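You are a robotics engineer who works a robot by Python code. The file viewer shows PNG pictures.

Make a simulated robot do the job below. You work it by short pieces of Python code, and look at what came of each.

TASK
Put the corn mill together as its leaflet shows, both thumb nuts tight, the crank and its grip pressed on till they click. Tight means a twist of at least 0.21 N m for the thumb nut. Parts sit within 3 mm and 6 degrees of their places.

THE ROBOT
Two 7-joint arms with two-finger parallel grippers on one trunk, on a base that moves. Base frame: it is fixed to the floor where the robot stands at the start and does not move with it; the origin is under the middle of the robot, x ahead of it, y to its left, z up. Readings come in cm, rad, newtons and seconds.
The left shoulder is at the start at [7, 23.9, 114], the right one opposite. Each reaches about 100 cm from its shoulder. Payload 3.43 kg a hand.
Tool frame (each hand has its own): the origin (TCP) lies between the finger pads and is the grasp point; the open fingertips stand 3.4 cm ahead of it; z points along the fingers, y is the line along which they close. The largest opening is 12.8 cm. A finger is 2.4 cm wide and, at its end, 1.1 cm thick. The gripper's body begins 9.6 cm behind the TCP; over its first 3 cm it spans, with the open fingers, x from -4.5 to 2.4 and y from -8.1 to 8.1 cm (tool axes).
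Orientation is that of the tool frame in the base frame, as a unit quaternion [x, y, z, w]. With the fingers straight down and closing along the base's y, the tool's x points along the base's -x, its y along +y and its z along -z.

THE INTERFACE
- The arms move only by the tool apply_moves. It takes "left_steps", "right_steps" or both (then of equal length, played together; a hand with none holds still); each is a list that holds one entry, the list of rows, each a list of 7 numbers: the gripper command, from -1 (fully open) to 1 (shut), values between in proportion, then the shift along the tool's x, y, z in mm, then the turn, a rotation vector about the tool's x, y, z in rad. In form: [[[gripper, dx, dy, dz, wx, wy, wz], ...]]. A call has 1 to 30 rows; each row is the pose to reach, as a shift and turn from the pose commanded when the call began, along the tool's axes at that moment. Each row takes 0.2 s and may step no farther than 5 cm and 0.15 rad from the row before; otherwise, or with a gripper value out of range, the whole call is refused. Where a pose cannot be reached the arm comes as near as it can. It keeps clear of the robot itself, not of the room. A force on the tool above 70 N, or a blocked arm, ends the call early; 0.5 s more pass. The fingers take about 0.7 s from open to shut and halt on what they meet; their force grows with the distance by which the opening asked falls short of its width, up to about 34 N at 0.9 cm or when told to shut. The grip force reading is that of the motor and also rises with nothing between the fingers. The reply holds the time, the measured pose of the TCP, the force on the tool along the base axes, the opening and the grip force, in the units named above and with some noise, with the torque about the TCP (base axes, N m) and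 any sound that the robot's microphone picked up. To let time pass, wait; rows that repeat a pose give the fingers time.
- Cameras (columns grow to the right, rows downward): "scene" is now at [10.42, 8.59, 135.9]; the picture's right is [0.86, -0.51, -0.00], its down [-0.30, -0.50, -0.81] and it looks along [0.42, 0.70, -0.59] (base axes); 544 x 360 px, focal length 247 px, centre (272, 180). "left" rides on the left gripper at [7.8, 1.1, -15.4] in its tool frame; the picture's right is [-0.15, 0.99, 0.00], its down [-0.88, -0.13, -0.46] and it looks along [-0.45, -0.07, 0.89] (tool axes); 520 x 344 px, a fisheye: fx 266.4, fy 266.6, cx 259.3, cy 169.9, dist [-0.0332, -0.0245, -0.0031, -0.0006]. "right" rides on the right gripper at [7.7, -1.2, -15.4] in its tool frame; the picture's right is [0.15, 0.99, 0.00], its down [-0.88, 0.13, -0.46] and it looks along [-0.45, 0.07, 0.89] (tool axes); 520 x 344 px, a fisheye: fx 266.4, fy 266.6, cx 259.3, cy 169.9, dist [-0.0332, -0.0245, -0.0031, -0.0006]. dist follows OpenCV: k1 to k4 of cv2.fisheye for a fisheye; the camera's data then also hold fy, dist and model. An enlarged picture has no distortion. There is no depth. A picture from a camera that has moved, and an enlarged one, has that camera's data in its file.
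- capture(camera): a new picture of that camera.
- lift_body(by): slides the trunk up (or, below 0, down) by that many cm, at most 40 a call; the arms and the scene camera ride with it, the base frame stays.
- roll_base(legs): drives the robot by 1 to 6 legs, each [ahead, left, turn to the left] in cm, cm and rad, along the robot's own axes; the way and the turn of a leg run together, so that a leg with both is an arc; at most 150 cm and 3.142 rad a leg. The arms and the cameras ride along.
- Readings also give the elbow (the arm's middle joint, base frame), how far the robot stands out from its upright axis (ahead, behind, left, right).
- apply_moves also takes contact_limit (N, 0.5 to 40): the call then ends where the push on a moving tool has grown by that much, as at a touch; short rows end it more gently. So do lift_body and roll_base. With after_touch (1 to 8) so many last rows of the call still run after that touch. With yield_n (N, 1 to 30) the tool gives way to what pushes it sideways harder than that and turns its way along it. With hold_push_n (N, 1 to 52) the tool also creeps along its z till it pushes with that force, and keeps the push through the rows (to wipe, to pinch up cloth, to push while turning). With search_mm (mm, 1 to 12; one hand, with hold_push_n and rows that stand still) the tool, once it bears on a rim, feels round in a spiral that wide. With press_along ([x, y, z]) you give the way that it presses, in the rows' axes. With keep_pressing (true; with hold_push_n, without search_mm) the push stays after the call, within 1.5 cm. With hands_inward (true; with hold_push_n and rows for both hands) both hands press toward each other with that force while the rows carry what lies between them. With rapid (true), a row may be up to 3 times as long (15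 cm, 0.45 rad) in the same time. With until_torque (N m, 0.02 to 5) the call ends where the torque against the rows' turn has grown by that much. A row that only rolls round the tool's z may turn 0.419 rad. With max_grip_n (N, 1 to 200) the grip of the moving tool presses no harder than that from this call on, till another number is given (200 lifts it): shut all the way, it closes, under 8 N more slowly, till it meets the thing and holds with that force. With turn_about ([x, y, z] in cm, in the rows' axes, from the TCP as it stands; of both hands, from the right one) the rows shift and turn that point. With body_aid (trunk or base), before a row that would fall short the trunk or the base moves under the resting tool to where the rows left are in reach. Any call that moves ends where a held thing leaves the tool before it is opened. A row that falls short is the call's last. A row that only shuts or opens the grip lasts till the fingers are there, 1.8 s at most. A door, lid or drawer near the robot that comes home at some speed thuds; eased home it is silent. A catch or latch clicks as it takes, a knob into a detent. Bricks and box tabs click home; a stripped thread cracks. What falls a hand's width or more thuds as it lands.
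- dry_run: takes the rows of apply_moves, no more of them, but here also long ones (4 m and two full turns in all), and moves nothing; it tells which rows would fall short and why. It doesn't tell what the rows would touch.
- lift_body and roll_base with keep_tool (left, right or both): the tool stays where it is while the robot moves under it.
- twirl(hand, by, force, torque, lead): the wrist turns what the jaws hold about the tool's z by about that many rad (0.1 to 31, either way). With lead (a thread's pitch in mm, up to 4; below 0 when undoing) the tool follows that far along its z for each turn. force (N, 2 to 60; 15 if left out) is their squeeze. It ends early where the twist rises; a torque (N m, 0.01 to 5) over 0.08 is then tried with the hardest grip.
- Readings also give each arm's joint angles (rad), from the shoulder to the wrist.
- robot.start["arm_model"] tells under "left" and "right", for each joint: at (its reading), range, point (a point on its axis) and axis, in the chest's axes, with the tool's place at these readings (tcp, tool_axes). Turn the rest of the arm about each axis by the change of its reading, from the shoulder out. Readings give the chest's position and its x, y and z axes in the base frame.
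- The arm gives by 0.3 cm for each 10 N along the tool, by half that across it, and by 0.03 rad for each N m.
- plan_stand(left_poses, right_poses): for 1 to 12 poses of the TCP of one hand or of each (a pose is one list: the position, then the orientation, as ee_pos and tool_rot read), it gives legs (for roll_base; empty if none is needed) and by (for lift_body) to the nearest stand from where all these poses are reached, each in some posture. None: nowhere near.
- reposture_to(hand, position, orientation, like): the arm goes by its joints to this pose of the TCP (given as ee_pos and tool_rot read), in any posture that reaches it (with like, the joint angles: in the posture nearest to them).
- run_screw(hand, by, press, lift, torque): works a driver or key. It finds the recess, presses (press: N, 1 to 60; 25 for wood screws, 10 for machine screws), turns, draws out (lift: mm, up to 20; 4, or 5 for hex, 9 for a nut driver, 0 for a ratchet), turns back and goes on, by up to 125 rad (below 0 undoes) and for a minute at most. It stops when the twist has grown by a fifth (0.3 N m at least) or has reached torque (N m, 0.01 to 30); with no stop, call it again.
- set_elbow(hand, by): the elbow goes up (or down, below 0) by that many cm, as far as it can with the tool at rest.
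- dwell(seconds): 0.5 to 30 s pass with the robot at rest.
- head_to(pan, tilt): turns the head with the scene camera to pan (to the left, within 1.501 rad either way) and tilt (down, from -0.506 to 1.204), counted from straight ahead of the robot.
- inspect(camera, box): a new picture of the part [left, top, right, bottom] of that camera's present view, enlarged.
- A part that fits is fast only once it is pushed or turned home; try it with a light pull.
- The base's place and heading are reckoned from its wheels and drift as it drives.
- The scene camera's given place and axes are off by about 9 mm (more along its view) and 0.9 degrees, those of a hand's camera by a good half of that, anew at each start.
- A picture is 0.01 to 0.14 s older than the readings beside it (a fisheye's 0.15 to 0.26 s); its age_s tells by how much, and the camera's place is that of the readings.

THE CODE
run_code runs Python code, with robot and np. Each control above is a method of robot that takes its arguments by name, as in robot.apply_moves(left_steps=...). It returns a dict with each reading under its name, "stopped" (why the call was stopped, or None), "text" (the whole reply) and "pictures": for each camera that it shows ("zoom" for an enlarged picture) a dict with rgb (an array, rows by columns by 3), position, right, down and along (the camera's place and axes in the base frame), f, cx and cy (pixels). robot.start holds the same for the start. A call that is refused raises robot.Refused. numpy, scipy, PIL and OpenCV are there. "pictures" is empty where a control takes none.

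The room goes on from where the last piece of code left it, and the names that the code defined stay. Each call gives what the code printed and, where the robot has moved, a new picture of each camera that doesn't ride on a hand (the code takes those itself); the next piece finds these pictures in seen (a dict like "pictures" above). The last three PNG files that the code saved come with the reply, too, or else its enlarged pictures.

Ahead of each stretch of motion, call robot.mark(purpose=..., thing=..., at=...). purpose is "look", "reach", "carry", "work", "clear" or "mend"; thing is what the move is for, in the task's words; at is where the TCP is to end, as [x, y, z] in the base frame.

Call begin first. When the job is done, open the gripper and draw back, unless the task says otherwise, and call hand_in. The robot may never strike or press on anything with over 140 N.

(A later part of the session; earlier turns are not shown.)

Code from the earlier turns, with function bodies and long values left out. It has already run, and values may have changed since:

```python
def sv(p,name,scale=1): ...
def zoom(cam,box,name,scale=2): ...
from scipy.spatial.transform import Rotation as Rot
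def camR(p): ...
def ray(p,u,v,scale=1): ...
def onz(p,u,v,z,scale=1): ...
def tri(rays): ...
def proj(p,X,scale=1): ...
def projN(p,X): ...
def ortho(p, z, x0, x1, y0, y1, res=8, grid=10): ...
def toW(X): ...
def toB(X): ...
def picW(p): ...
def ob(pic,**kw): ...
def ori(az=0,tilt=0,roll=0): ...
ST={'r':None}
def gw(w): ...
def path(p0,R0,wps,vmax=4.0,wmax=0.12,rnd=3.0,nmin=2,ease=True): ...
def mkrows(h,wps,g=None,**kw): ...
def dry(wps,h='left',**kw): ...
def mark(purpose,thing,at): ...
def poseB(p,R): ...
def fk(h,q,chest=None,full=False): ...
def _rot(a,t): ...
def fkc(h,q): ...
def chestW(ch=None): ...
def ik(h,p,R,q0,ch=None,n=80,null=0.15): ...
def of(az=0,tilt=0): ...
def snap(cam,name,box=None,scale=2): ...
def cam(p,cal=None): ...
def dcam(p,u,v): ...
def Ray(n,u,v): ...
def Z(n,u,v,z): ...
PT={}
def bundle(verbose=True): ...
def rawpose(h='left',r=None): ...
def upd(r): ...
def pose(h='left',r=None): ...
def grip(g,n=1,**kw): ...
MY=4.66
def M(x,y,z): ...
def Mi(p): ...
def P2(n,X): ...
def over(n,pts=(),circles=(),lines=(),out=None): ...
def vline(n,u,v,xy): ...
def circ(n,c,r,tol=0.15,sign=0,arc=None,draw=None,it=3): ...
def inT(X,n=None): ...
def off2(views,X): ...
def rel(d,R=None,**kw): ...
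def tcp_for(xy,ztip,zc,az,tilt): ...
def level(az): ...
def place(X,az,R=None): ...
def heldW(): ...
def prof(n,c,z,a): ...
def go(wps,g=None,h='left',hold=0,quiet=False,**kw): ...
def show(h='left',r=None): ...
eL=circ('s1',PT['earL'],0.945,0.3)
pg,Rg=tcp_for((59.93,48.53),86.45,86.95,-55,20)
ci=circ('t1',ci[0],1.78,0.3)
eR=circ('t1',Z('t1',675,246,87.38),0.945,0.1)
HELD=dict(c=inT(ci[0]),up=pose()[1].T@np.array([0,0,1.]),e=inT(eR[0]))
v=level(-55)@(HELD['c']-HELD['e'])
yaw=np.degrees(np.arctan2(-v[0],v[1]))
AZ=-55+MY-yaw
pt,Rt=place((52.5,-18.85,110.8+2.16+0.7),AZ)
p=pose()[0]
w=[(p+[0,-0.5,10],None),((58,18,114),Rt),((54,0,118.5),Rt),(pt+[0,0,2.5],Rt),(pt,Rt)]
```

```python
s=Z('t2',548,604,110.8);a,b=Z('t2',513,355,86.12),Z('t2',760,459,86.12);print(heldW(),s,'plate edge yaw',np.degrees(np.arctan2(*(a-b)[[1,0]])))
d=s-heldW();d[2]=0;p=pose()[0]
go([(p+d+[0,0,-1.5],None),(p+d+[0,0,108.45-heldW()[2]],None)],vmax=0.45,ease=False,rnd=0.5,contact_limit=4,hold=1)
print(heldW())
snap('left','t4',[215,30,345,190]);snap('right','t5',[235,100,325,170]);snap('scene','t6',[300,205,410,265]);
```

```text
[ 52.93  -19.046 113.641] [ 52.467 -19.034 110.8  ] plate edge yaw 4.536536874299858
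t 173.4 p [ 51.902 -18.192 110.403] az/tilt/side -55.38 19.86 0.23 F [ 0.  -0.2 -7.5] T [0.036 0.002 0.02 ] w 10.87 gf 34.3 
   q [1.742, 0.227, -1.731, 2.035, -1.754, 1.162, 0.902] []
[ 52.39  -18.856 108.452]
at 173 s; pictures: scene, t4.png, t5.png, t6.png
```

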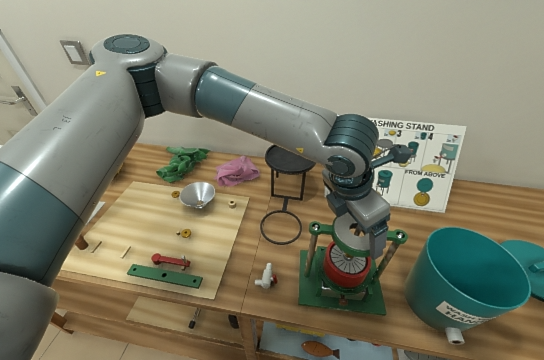

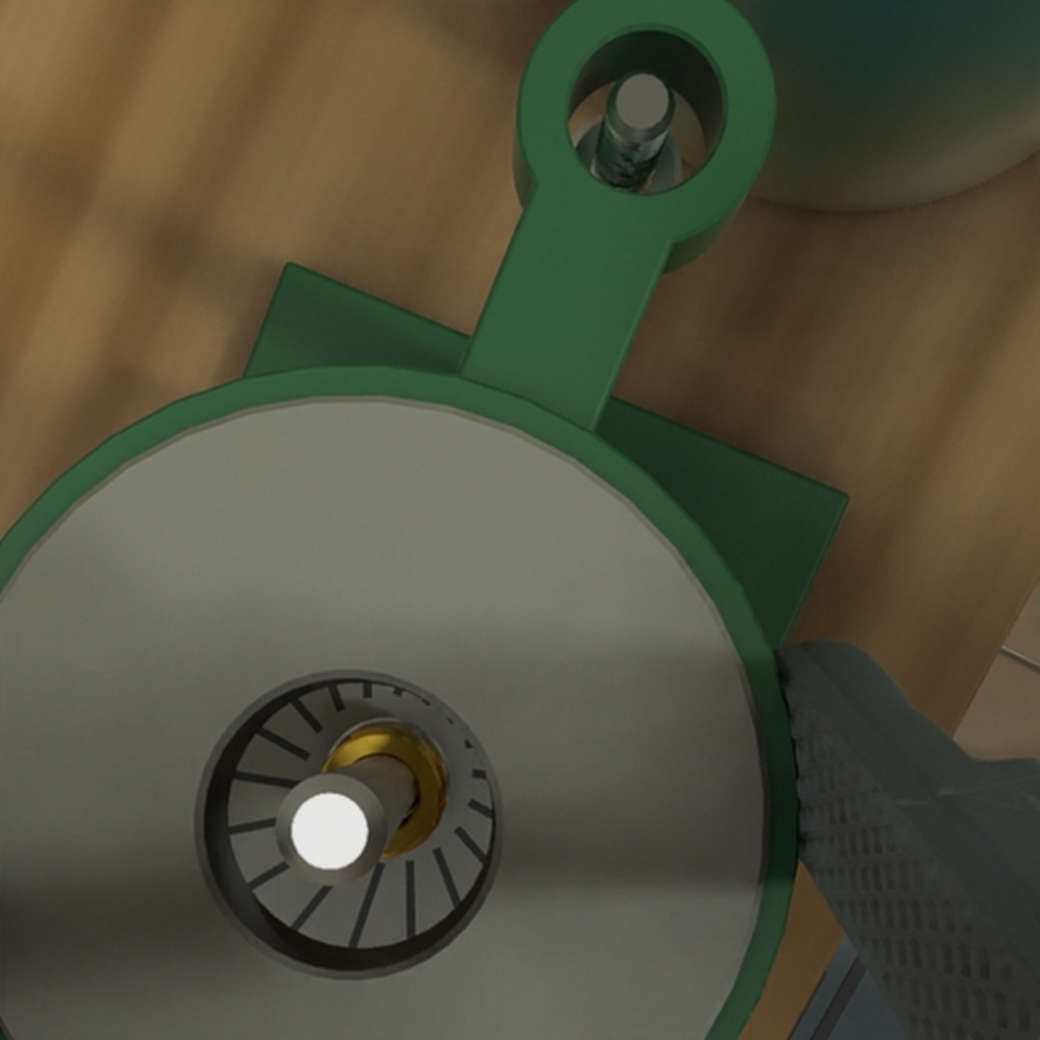

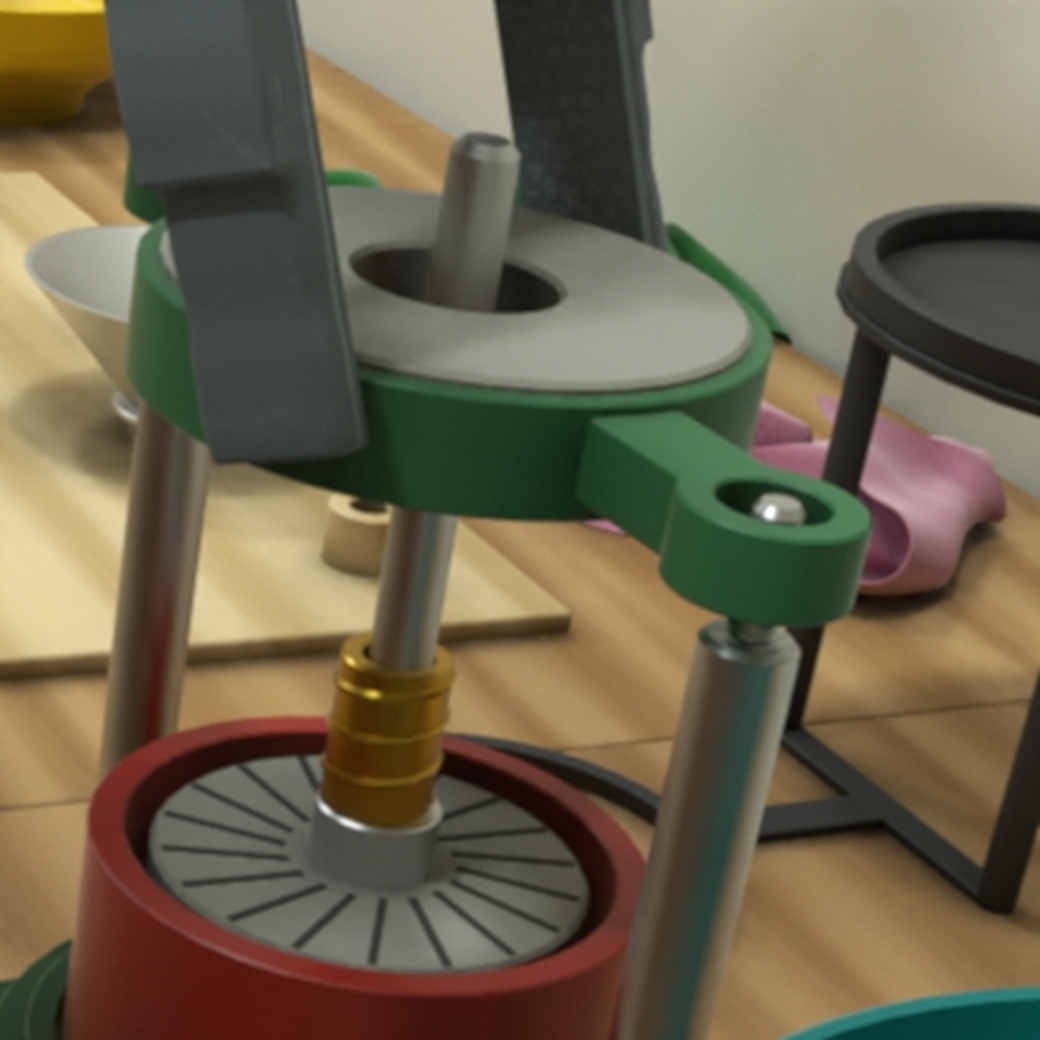

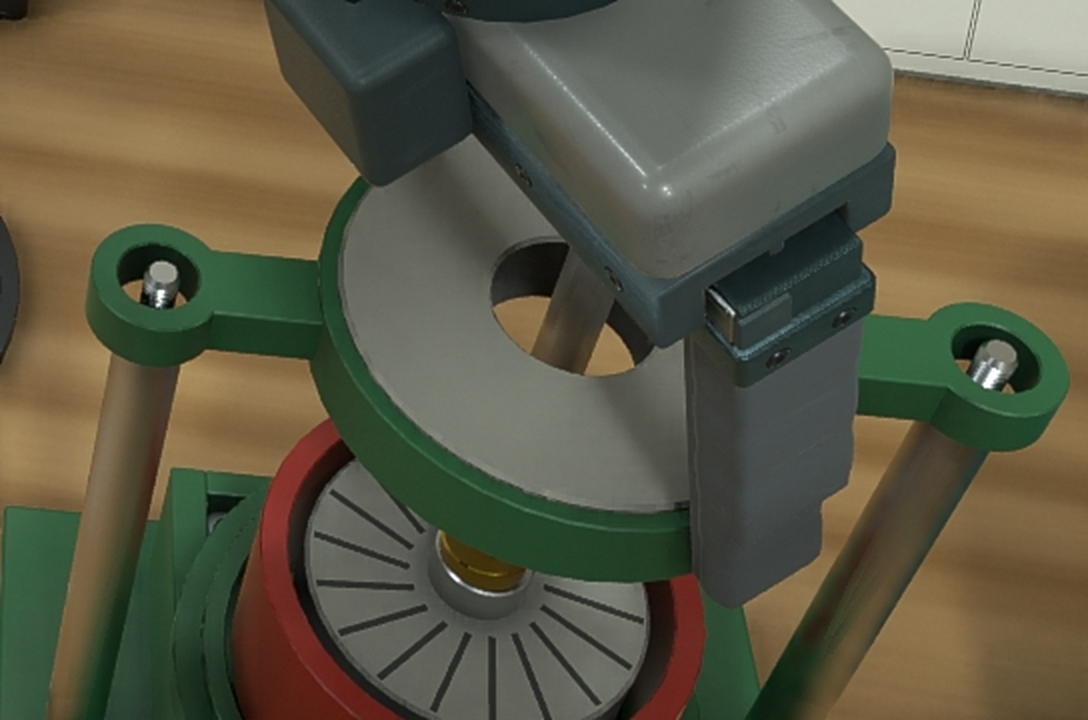

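```python
hR=tri([Ray('t4',647,112),Ray('t5',773,501),Ray('t6',997,360)]);sR=tri([Ray('t4',642,100),Ray('t5',779,500),Ray('t6',998,352)]);print(hR,sR,sR[0]-hR[0])
p,R=pose();e=p+R@HELD['e'];eh=circ('t4',e,0.945,0.1);print(e,eh,Z('t4',642,100,108.05),'centre',heldW(),circ('t4',heldW(),1.78,0.1),Z('t4',330,831,110.8))
print('left lateral',off2([('t6',(160,275),(162,272))],PT['pLtip'])[1],'right lateral',off2([('t6',(997,360),(998,352)),('t5',(773,501),(779,500))],PT['pRtip'])[:2])
```

```text
(array([ 53.041, -27.703, 108.274]), [0.02, 0.12, 0.13]) (array([ 53.156, -27.74 , 108.332]), [0.05, 0.07, 0.1]) [ 0.115 -0.037  0.058]
[ 53.096 -27.81  108.057] (array([ 53.073, -27.791, 108.057]), 0.907, 116) [ 53.186 -27.9   108.05 ] centre [ 52.39  -18.856 108.452] (array([ 52.402, -18.859, 108.452]), 1.778, 121) [ 52.463 -18.938 110.8  ]
left lateral [0.03] right lateral (array([-0.11 , -0.006]), array([-0.061,  0.083]))
at 173 s; pictures: none, as the robot has not moved
```

```python
p,R=pose();c=heldW();Rn=Rot.from_euler('z',0.3,degrees=True).as_matrix()@R
p1=c+[0.07,-0.05,-0.25]-Rn@HELD['c']
go([(p1,Rn),(p1+[0,0,-2.5],Rn)],vmax=0.2,ease=False,rnd=0,contact_limit=4)
print(heldW())
if not ST['r']['stopped']:
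    rel((0,0,101.5-heldW()[2]),vmax=0.45,ease=False,contact_limit=4)
    print(heldW())
snap('left','t7',[215,30,345,190]);snap('right','t8',[205,70,345,210]);snap('scene','t9',[295,200,415,290]);
```

```text
t 176.6 p [ 51.941 -18.278 107.659] az/tilt/side -54.66 20.05 -0.08 F [ 0.2 -0.3 -7.4] T [ 0.032  0.024 -0.06 ] w 10.87 gf 33.6 
   q [1.707, 0.223, -1.77, 2.037, -1.815, 1.134, 0.93] []
[ 52.432 -18.948 105.712]
t 179.1 p [ 51.922 -18.318 103.445] az/tilt/side -54.93 20.17 -0.11 F [ 2.  -1.1 -6.3] T [ 0.106 -0.058 -0.16 ] w 10.87 gf 34.2 
   q [1.642, 0.213, -1.824, 2.026, -1.909, 1.105, 0.953] []
[ 52.411 -18.993 101.499]
at 179 s; pictures: scene, t7.png, t8.png, t9.png
```

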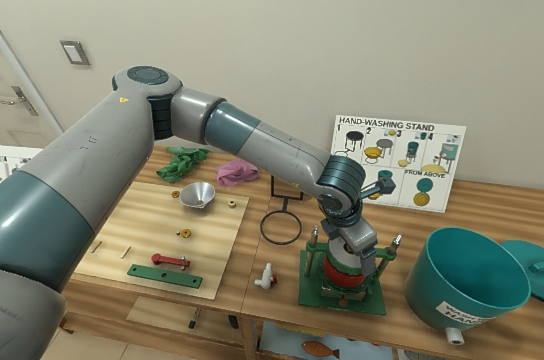

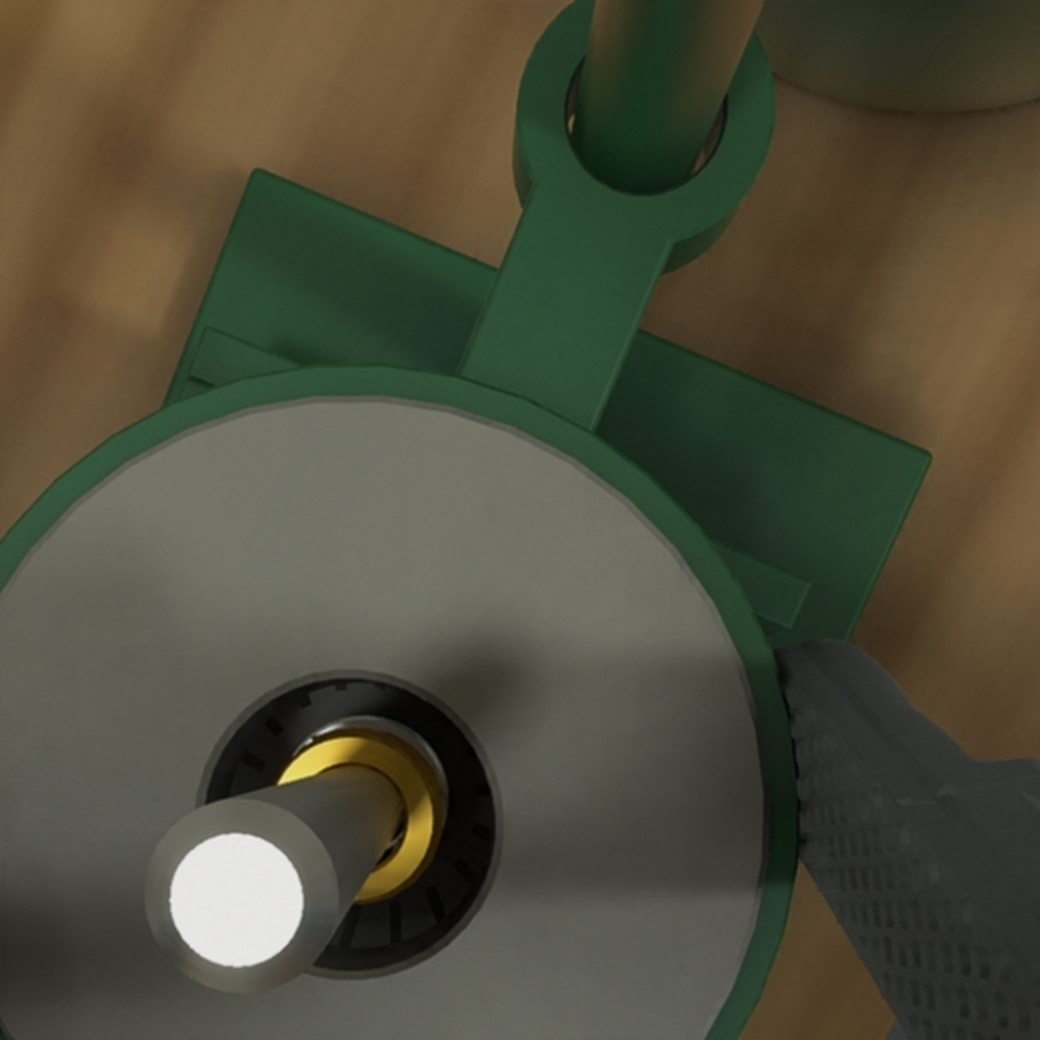

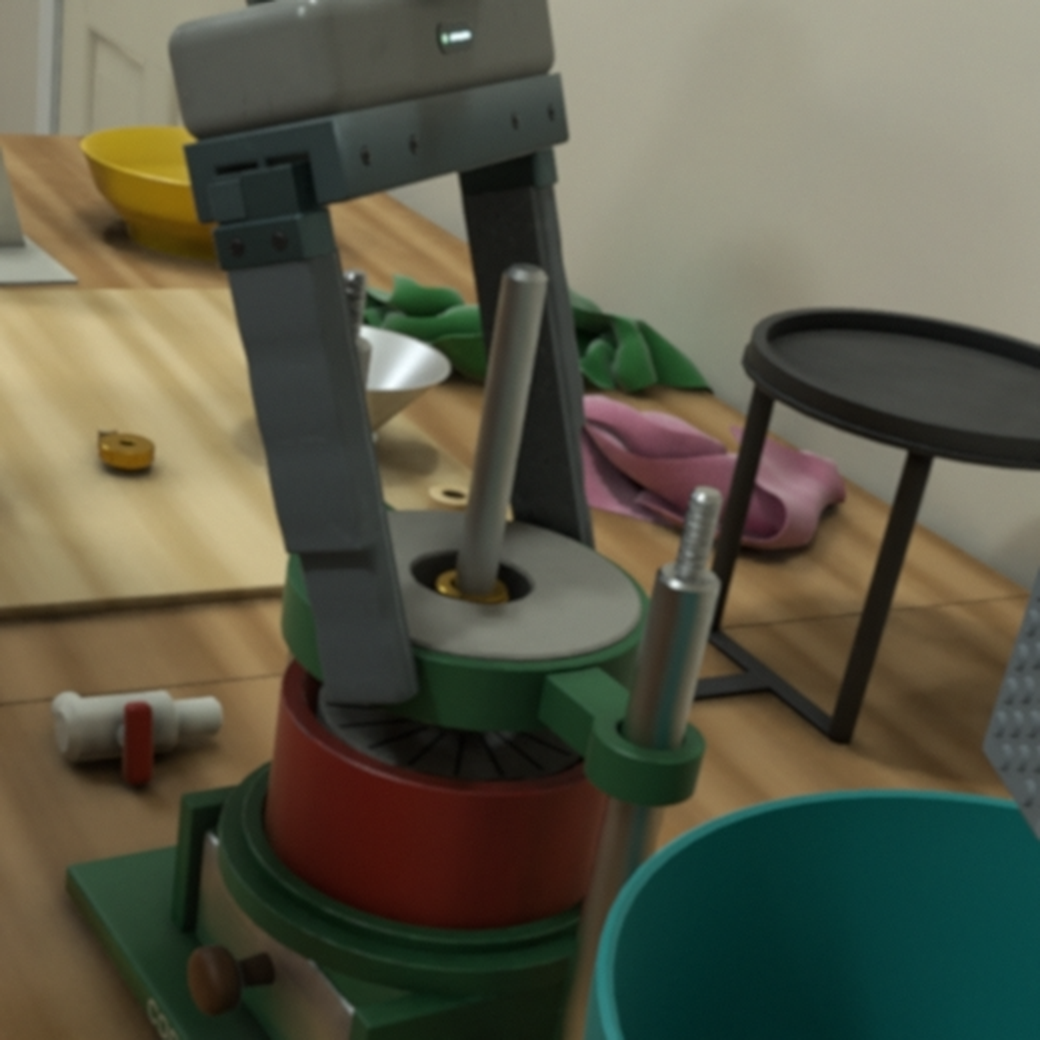

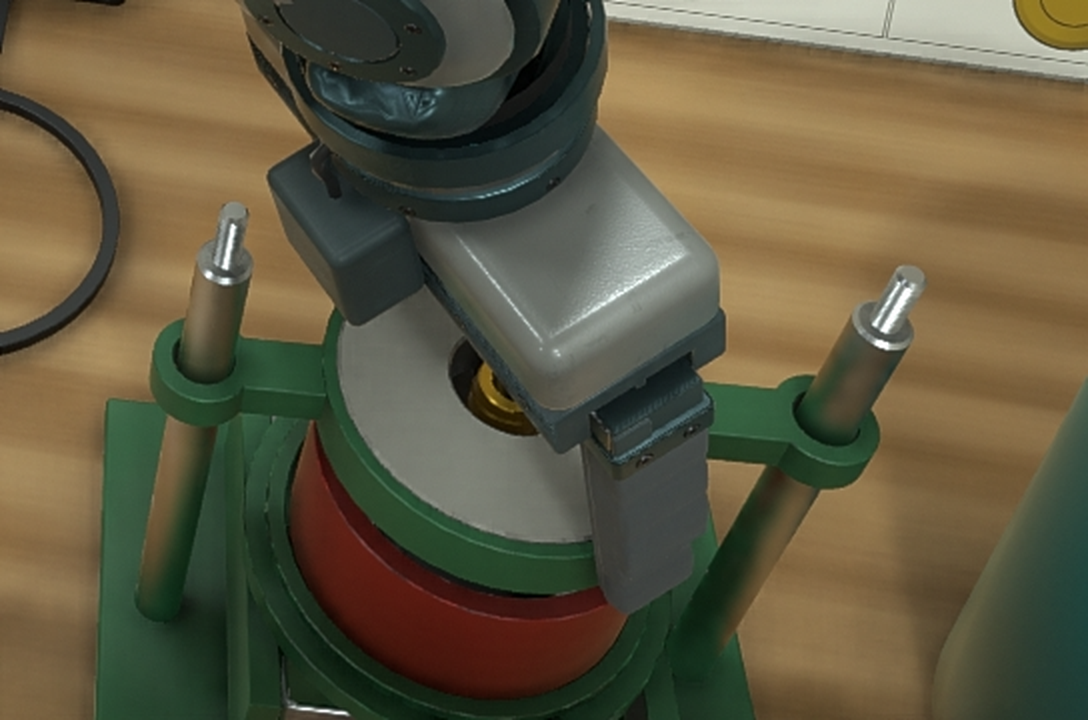

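```python
p=pose()[0]
go([(p+[0.05,-0.03,-0.2],None),(p+[0.07,-0.05,-2.6],None)],vmax=0.2,ease=False,rnd=0,contact_limit=7)
print(heldW())
snap('right','u1',[215,120,305,210]);
```

```text
t 182.3 p [ 51.982 -18.176 101.595] az/tilt/side -55.03 20.10 0.26 F [ 0.4 -0.4 -5.9] T [-0.06 -0.02 -0.03] w 10.87 gf 34.1 
   q [1.609, 0.209, -1.84, 2.012, -1.948, 1.101, 0.956] ["stopped in row 14 (left hand): the force on the tool changed by as much as was asked; the commanded pose now lies on the row's line, as far along as the tool got"]
[ 52.48  -18.842  99.648]
at 182 s; pictures: scene, u1.png
```

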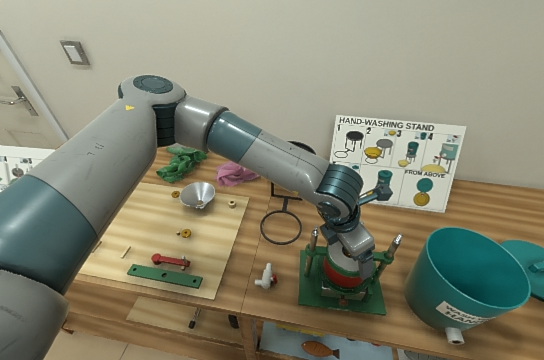

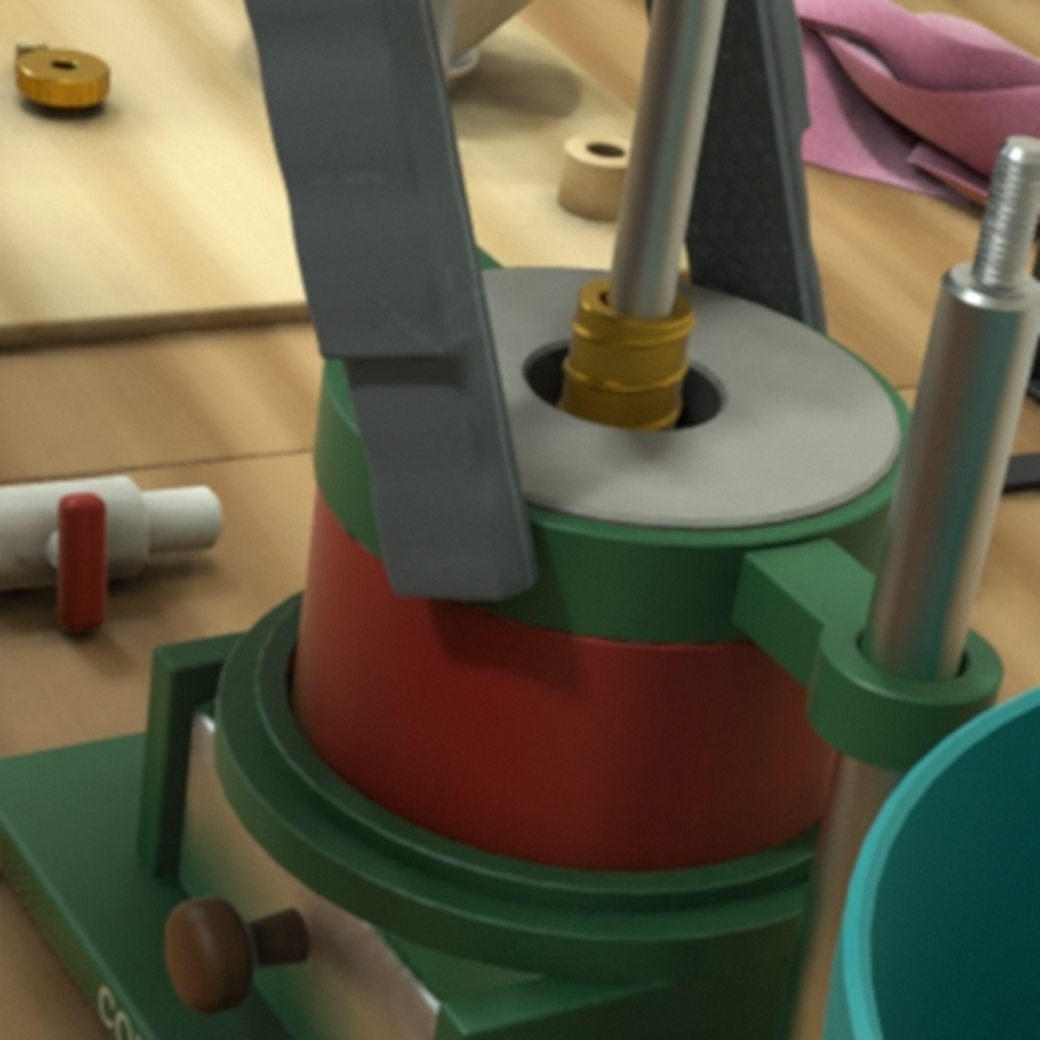

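```python
for z in (91.3,91.6,91.9):
    print(z,circ('i3',(71,30,z),5.9,0.15,sign=-1),circ('d3',Z('d3',257,296,z),5.9,0.25,sign=-1),circ('a2',Z('a2',368,135,z),5.9,0.4,sign=-1))
print('hole',tri([Ray('i3',708,524),Ray('d3',211,367),Ray('c2',419,326)]))
p=pose()[0]
mark('clear','upper stone',p+[0,0,14.5])
grip(gw(12.0))
pg,Rg=tcp_for((71.05,30.0),89.8,91.6,-40,20)
go([(p+[0,0,14.5],None)],vmax=3,quiet=True)
mark('reach','hopper',pg)
w=[((56,-3,117.5),None,-1),(pg+[-1,-2,13],Rg,-1),(pg+[0,0,3.2],Rg,-1)]
go(w,rnd=5,hold=2);print(toW(ST['r']['left_elbow']))
snap('left','v1',[135,50,375,250],0)
ch_=circ('v1',(71.05,30.0,91.6),5.9,0.45,sign=-1);print(ch_,inT(ch_[0]));over('v1',circles=[ch_[:2]])
snap('scene','v2',[300,212,410,300]);snap('right','v3',[230,85,280,135]);
```

```text
91.3 (array([70.93 , 30.069, 91.3  ]), 6.023, 125) (array([71.103, 29.936, 91.3  ]), 6.022, 144) (array([71.202, 30.105, 91.3  ]), 5.916, 49)
91.6 (array([71.001, 29.963, 91.6  ]), 5.974, 125) (array([70.996, 30.027, 91.6  ]), 5.978, 144) (array([70.809, 29.918, 91.6  ]), 5.875, 48)
91.9 (array([71.072, 29.857, 91.9  ]), 5.925, 125) (array([70.888, 30.118, 91.9  ]), 5.935, 144) (array([70.539, 29.791, 91.9  ]), 5.936, 100)
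hole (array([71.002, 30.004, 86.705]), [0.03, 0.07, 0.06])
t 182.9 p [ 51.982 -18.207 101.645] az/tilt/side -55.04 20.08 0.27 F [ 0.  -0.4 -0.4] T [ 0.002  0.014 -0.02 ] w 11.98 gf 0.0 
   q [1.609, 0.208, -1.84, 2.009, -1.946, 1.101, 0.953] []
t 189.5 p [70.478 30.075 95.93 ] az/tilt/side -39.60 20.05 -0.07 F [1.3 0.3 0.7] T [-0.002 -0.014  0.   ] w 12.78 gf 0.0 
   q [1.478, 0.986, -1.798, 1.517, -1.543, 0.918, -0.182] []
[ 35.188  48.824 128.44 ]
(array([71.061, 29.763, 91.6  ]), 5.924, 137) [-0.876 -0.136  4.289]
at 189 s; pictures: scene, v1.png, v2.png, v3.png
```

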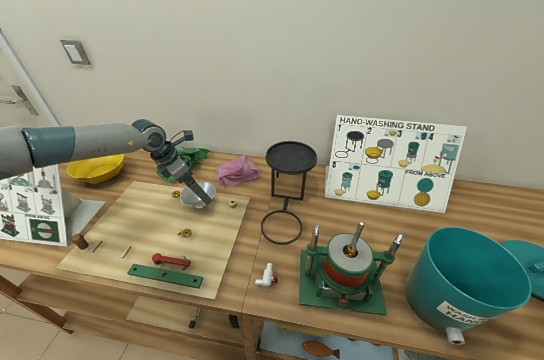

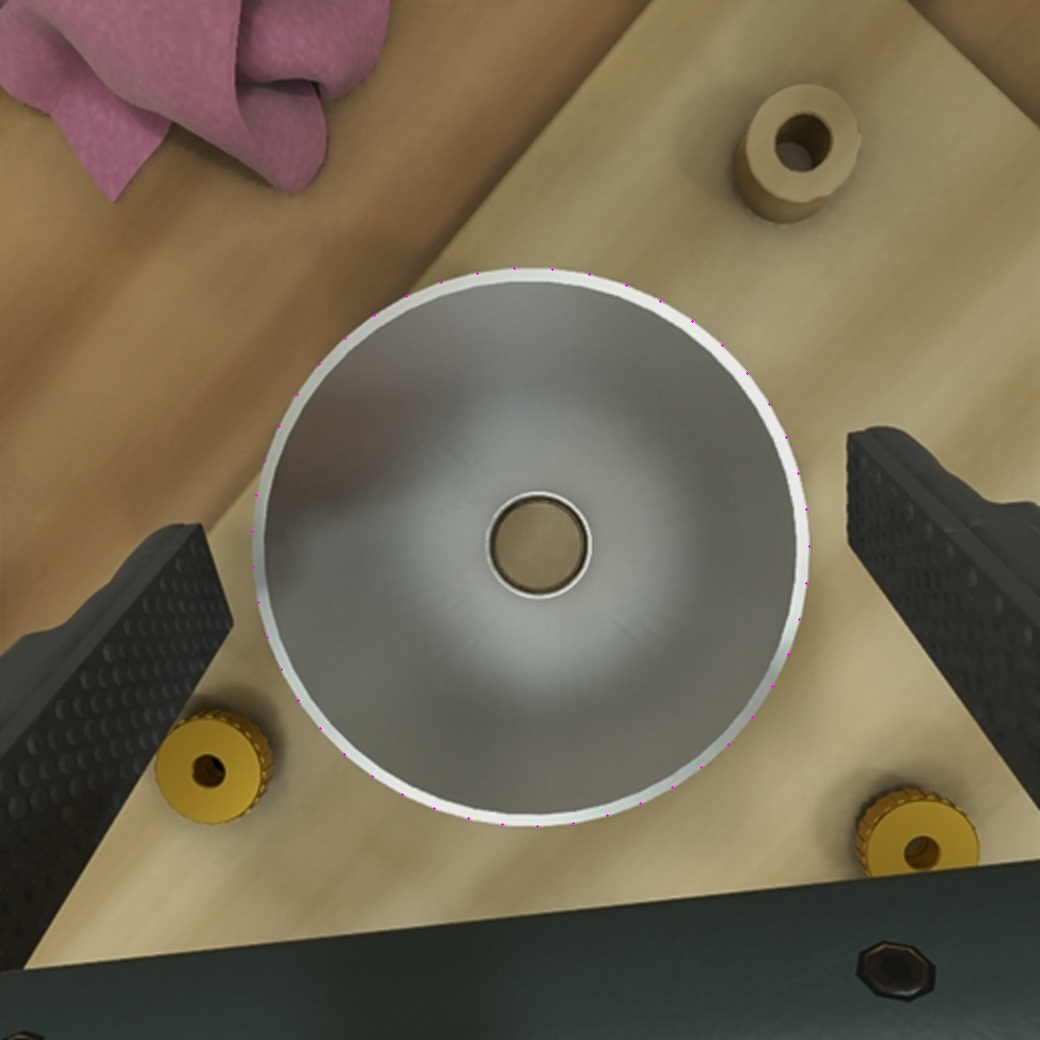

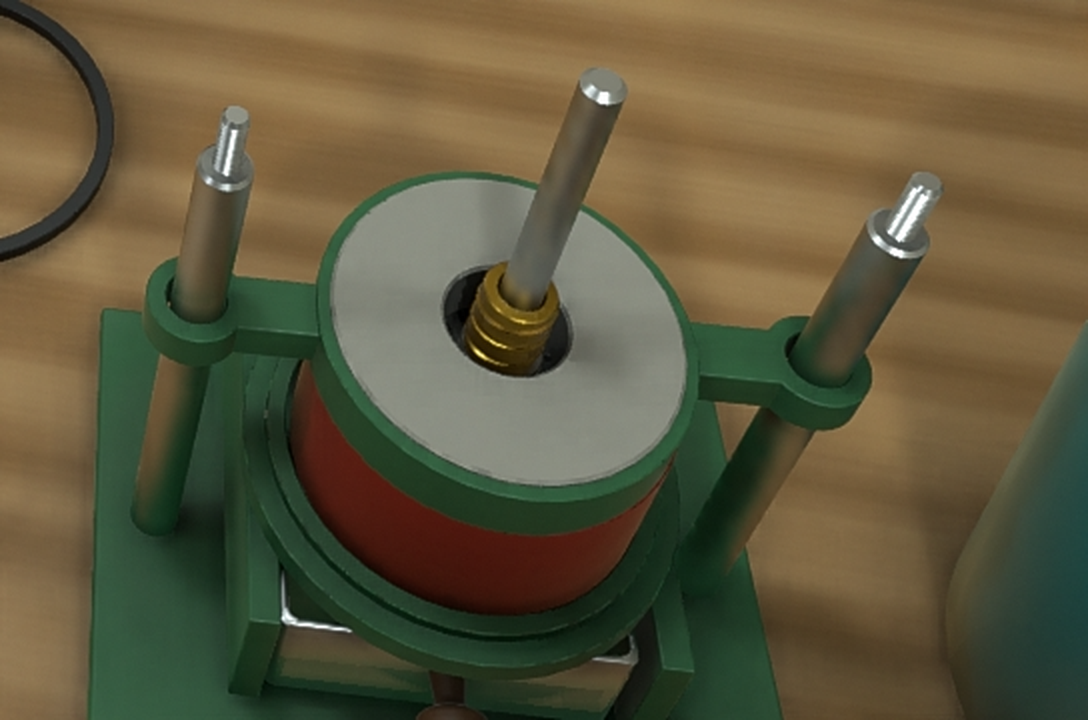

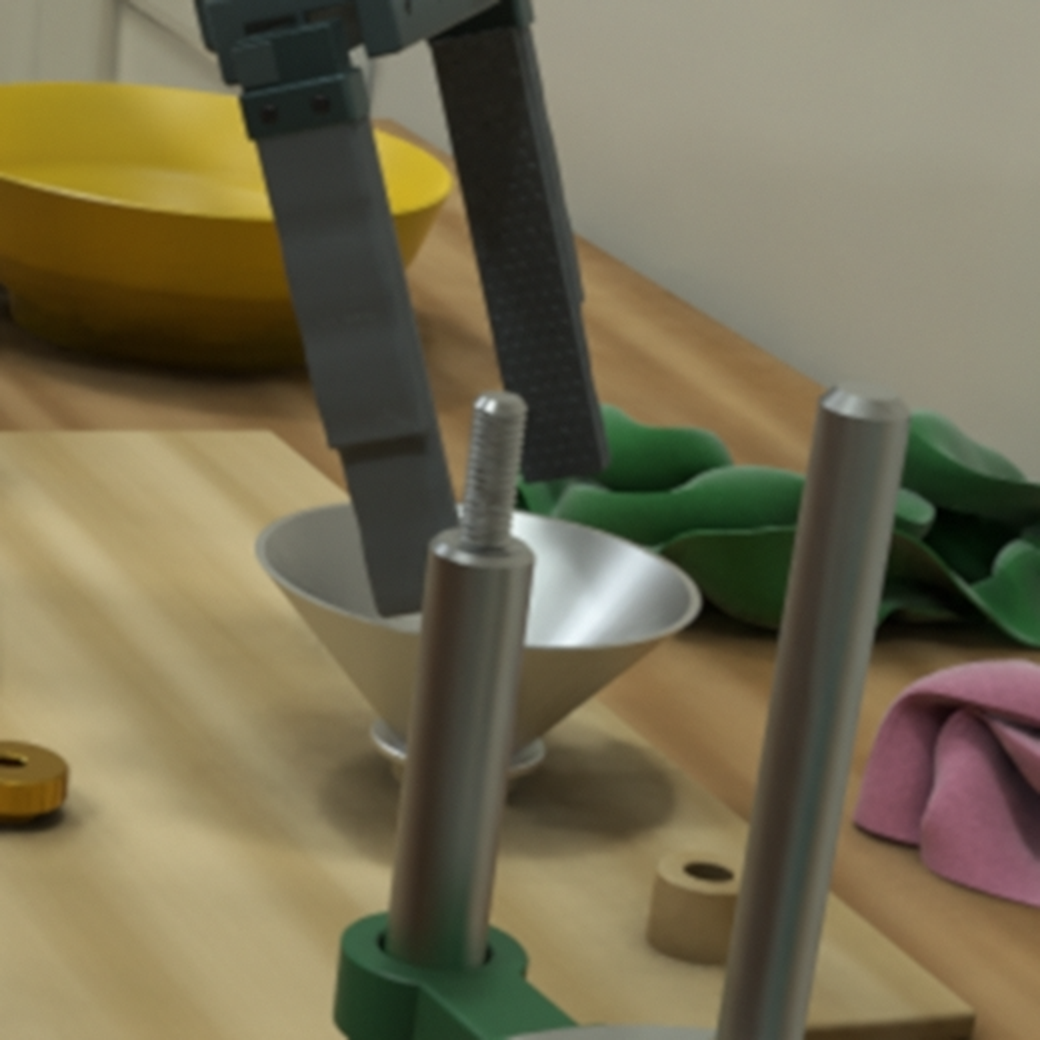

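```python
pg,Rg=tcp_for(ch_[0][:2],89.65,91.45,-40,20);print(pg-pose()[0])
go([(np.r_[pg[:2],pose()[0][2]-0.3],Rg),(pg,Rg)],vmax=0.4,ease=False,rnd=0,contact_limit=2.5)
snap('left','v4',[135,50,375,250],0);c2=circ('v4',ch_[0],5.93,0.4,sign=-1);print(c2,inT(c2[0]))
assert not ST['r']['stopped']
grip(1,max_grip_n=15)
snap('left','v5',[135,50,375,250],0);c3=circ('v5',c2[0],5.93,0.3,sign=-1);h3=circ('v5',c3[0]-[0,0,6],1.25,0.15,sign=-1);print(c3,inT(c3[0]),h3);over('v5',circles=[c3[:2],h3[:2]])
snap('right','v6',[230,85,280,135]);
```

```text
[ 0.194  0.014 -3.085]
t 191.6 p [70.681 30.236 92.952] az/tilt/side -40.08 19.91 -0.23 F [-0.2 -0.   0.4] T [-0.006  0.008  0.01 ] w 12.78 gf 0.0 
   q [1.422, 0.967, -1.798, 1.477, -1.546, 0.873, -0.213] []
(array([71.141, 29.939, 91.6  ]), 5.911, 135) [ 0.05  -0.074  1.456]
t 192.7 p [70.685 30.311 92.942] az/tilt/side -40.01 19.93 -0.19 F [-0.7  0.2  0.6] T [ 0.    0.   -0.02] w 11.72 gf 13.2 
   q [1.422, 0.963, -1.796, 1.471, -1.543, 0.876, -0.218] []
(array([71.152, 29.921, 91.6  ]), 5.942, 116) [ 0.115 -0.006  1.469] (array([71.19 , 30.085, 85.6  ]), 1.178, 143)
at 193 s; pictures: scene, v5.png, v6.png
```

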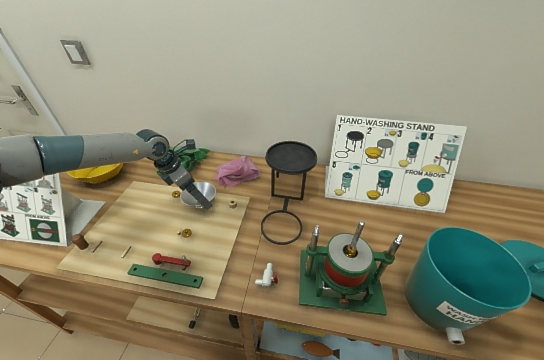

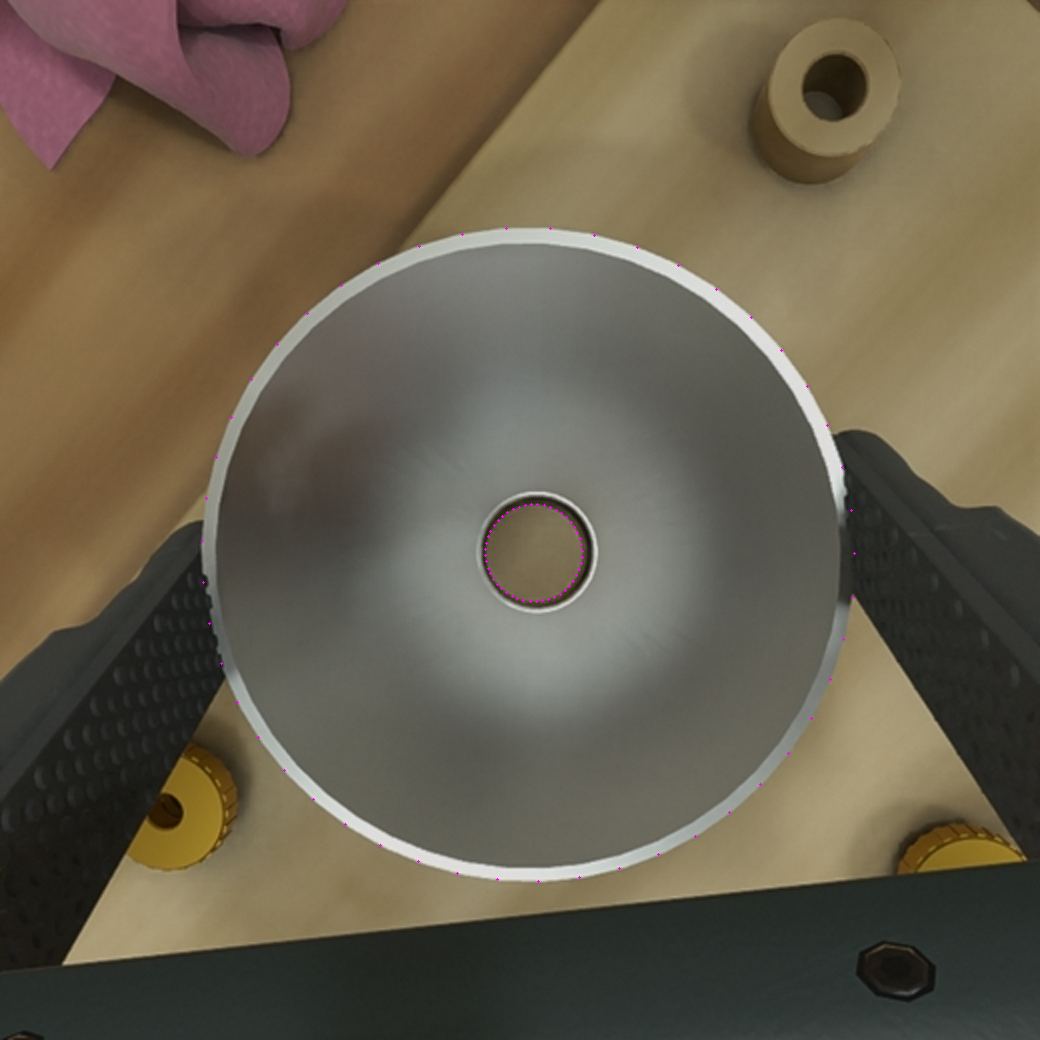

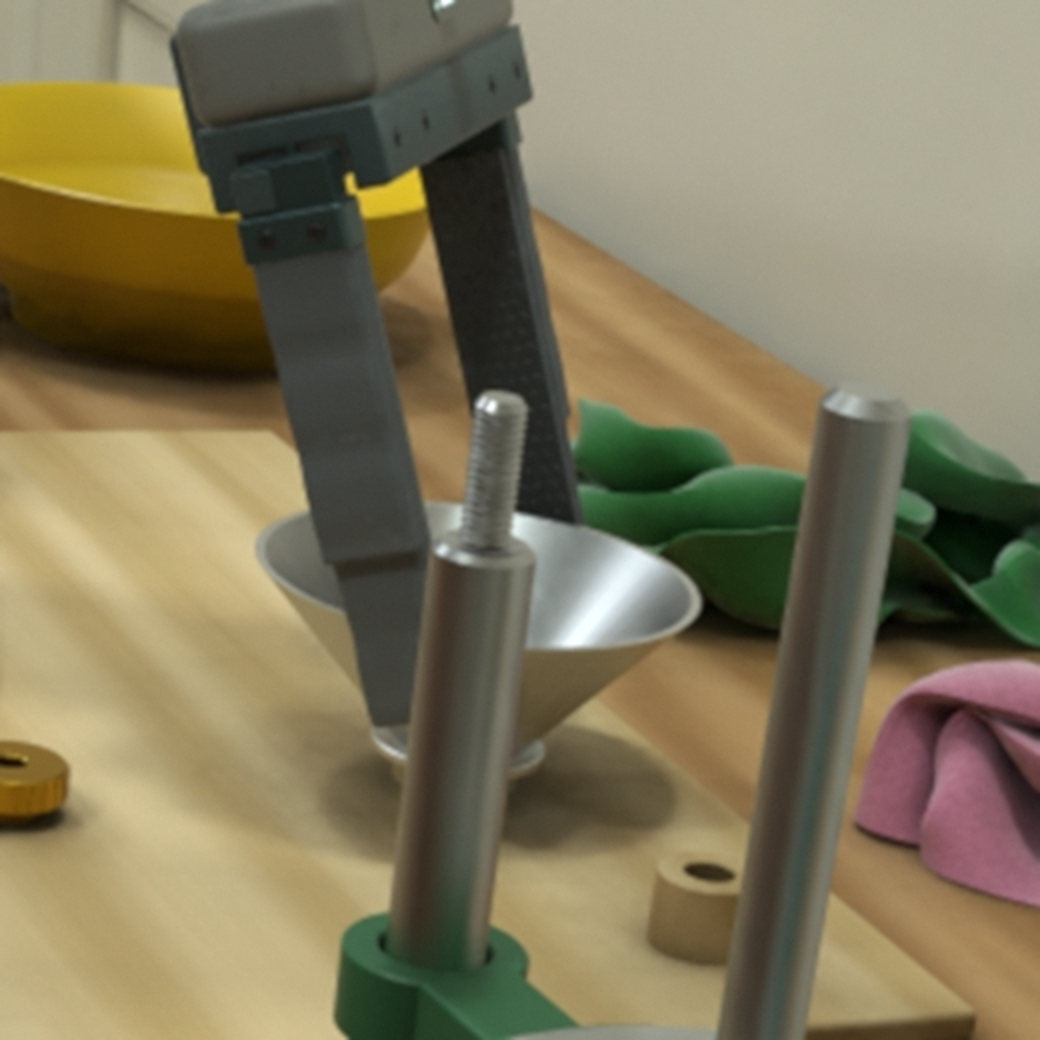

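```python
c3=circ('v5',c3[0]-[0,0,0.12],5.977,0.1,sign=-1)
HELD=dict(c=inT(c3[0]),up=pose()[1].T@np.array([0,0,1.]))
pt,Rt=place((52.45,-18.9,110.8+6+1.0),-55)
p=pose()[0]
w=[(p+[0,0,11],None),((58,2,121),Rt),(pt+[0,0,2],Rt),(pt,Rt)]
mark('carry','hopper',pt-[0,0,13])
go(w,rnd=5,hold=2,vmax=3.4)
snap('left','w1',[135,50,375,250]);snap('right','w2',[205,50,345,190]);snap('left','w3',[220,115,300,195]);
```

```text
t 198.8 p [ 51.944 -18.402 119.051] az/tilt/side -55.08 20.13 0.12 F [-0.3  0.  -0.3] T [-0.028  0.004  0.   ] w 11.71 gf 12.6 
   q [1.892, 0.236, -1.656, 2.0, -1.552, 1.192, 0.84] []
at 199 s; pictures: scene, w1.png, w2.png, w3.png
```

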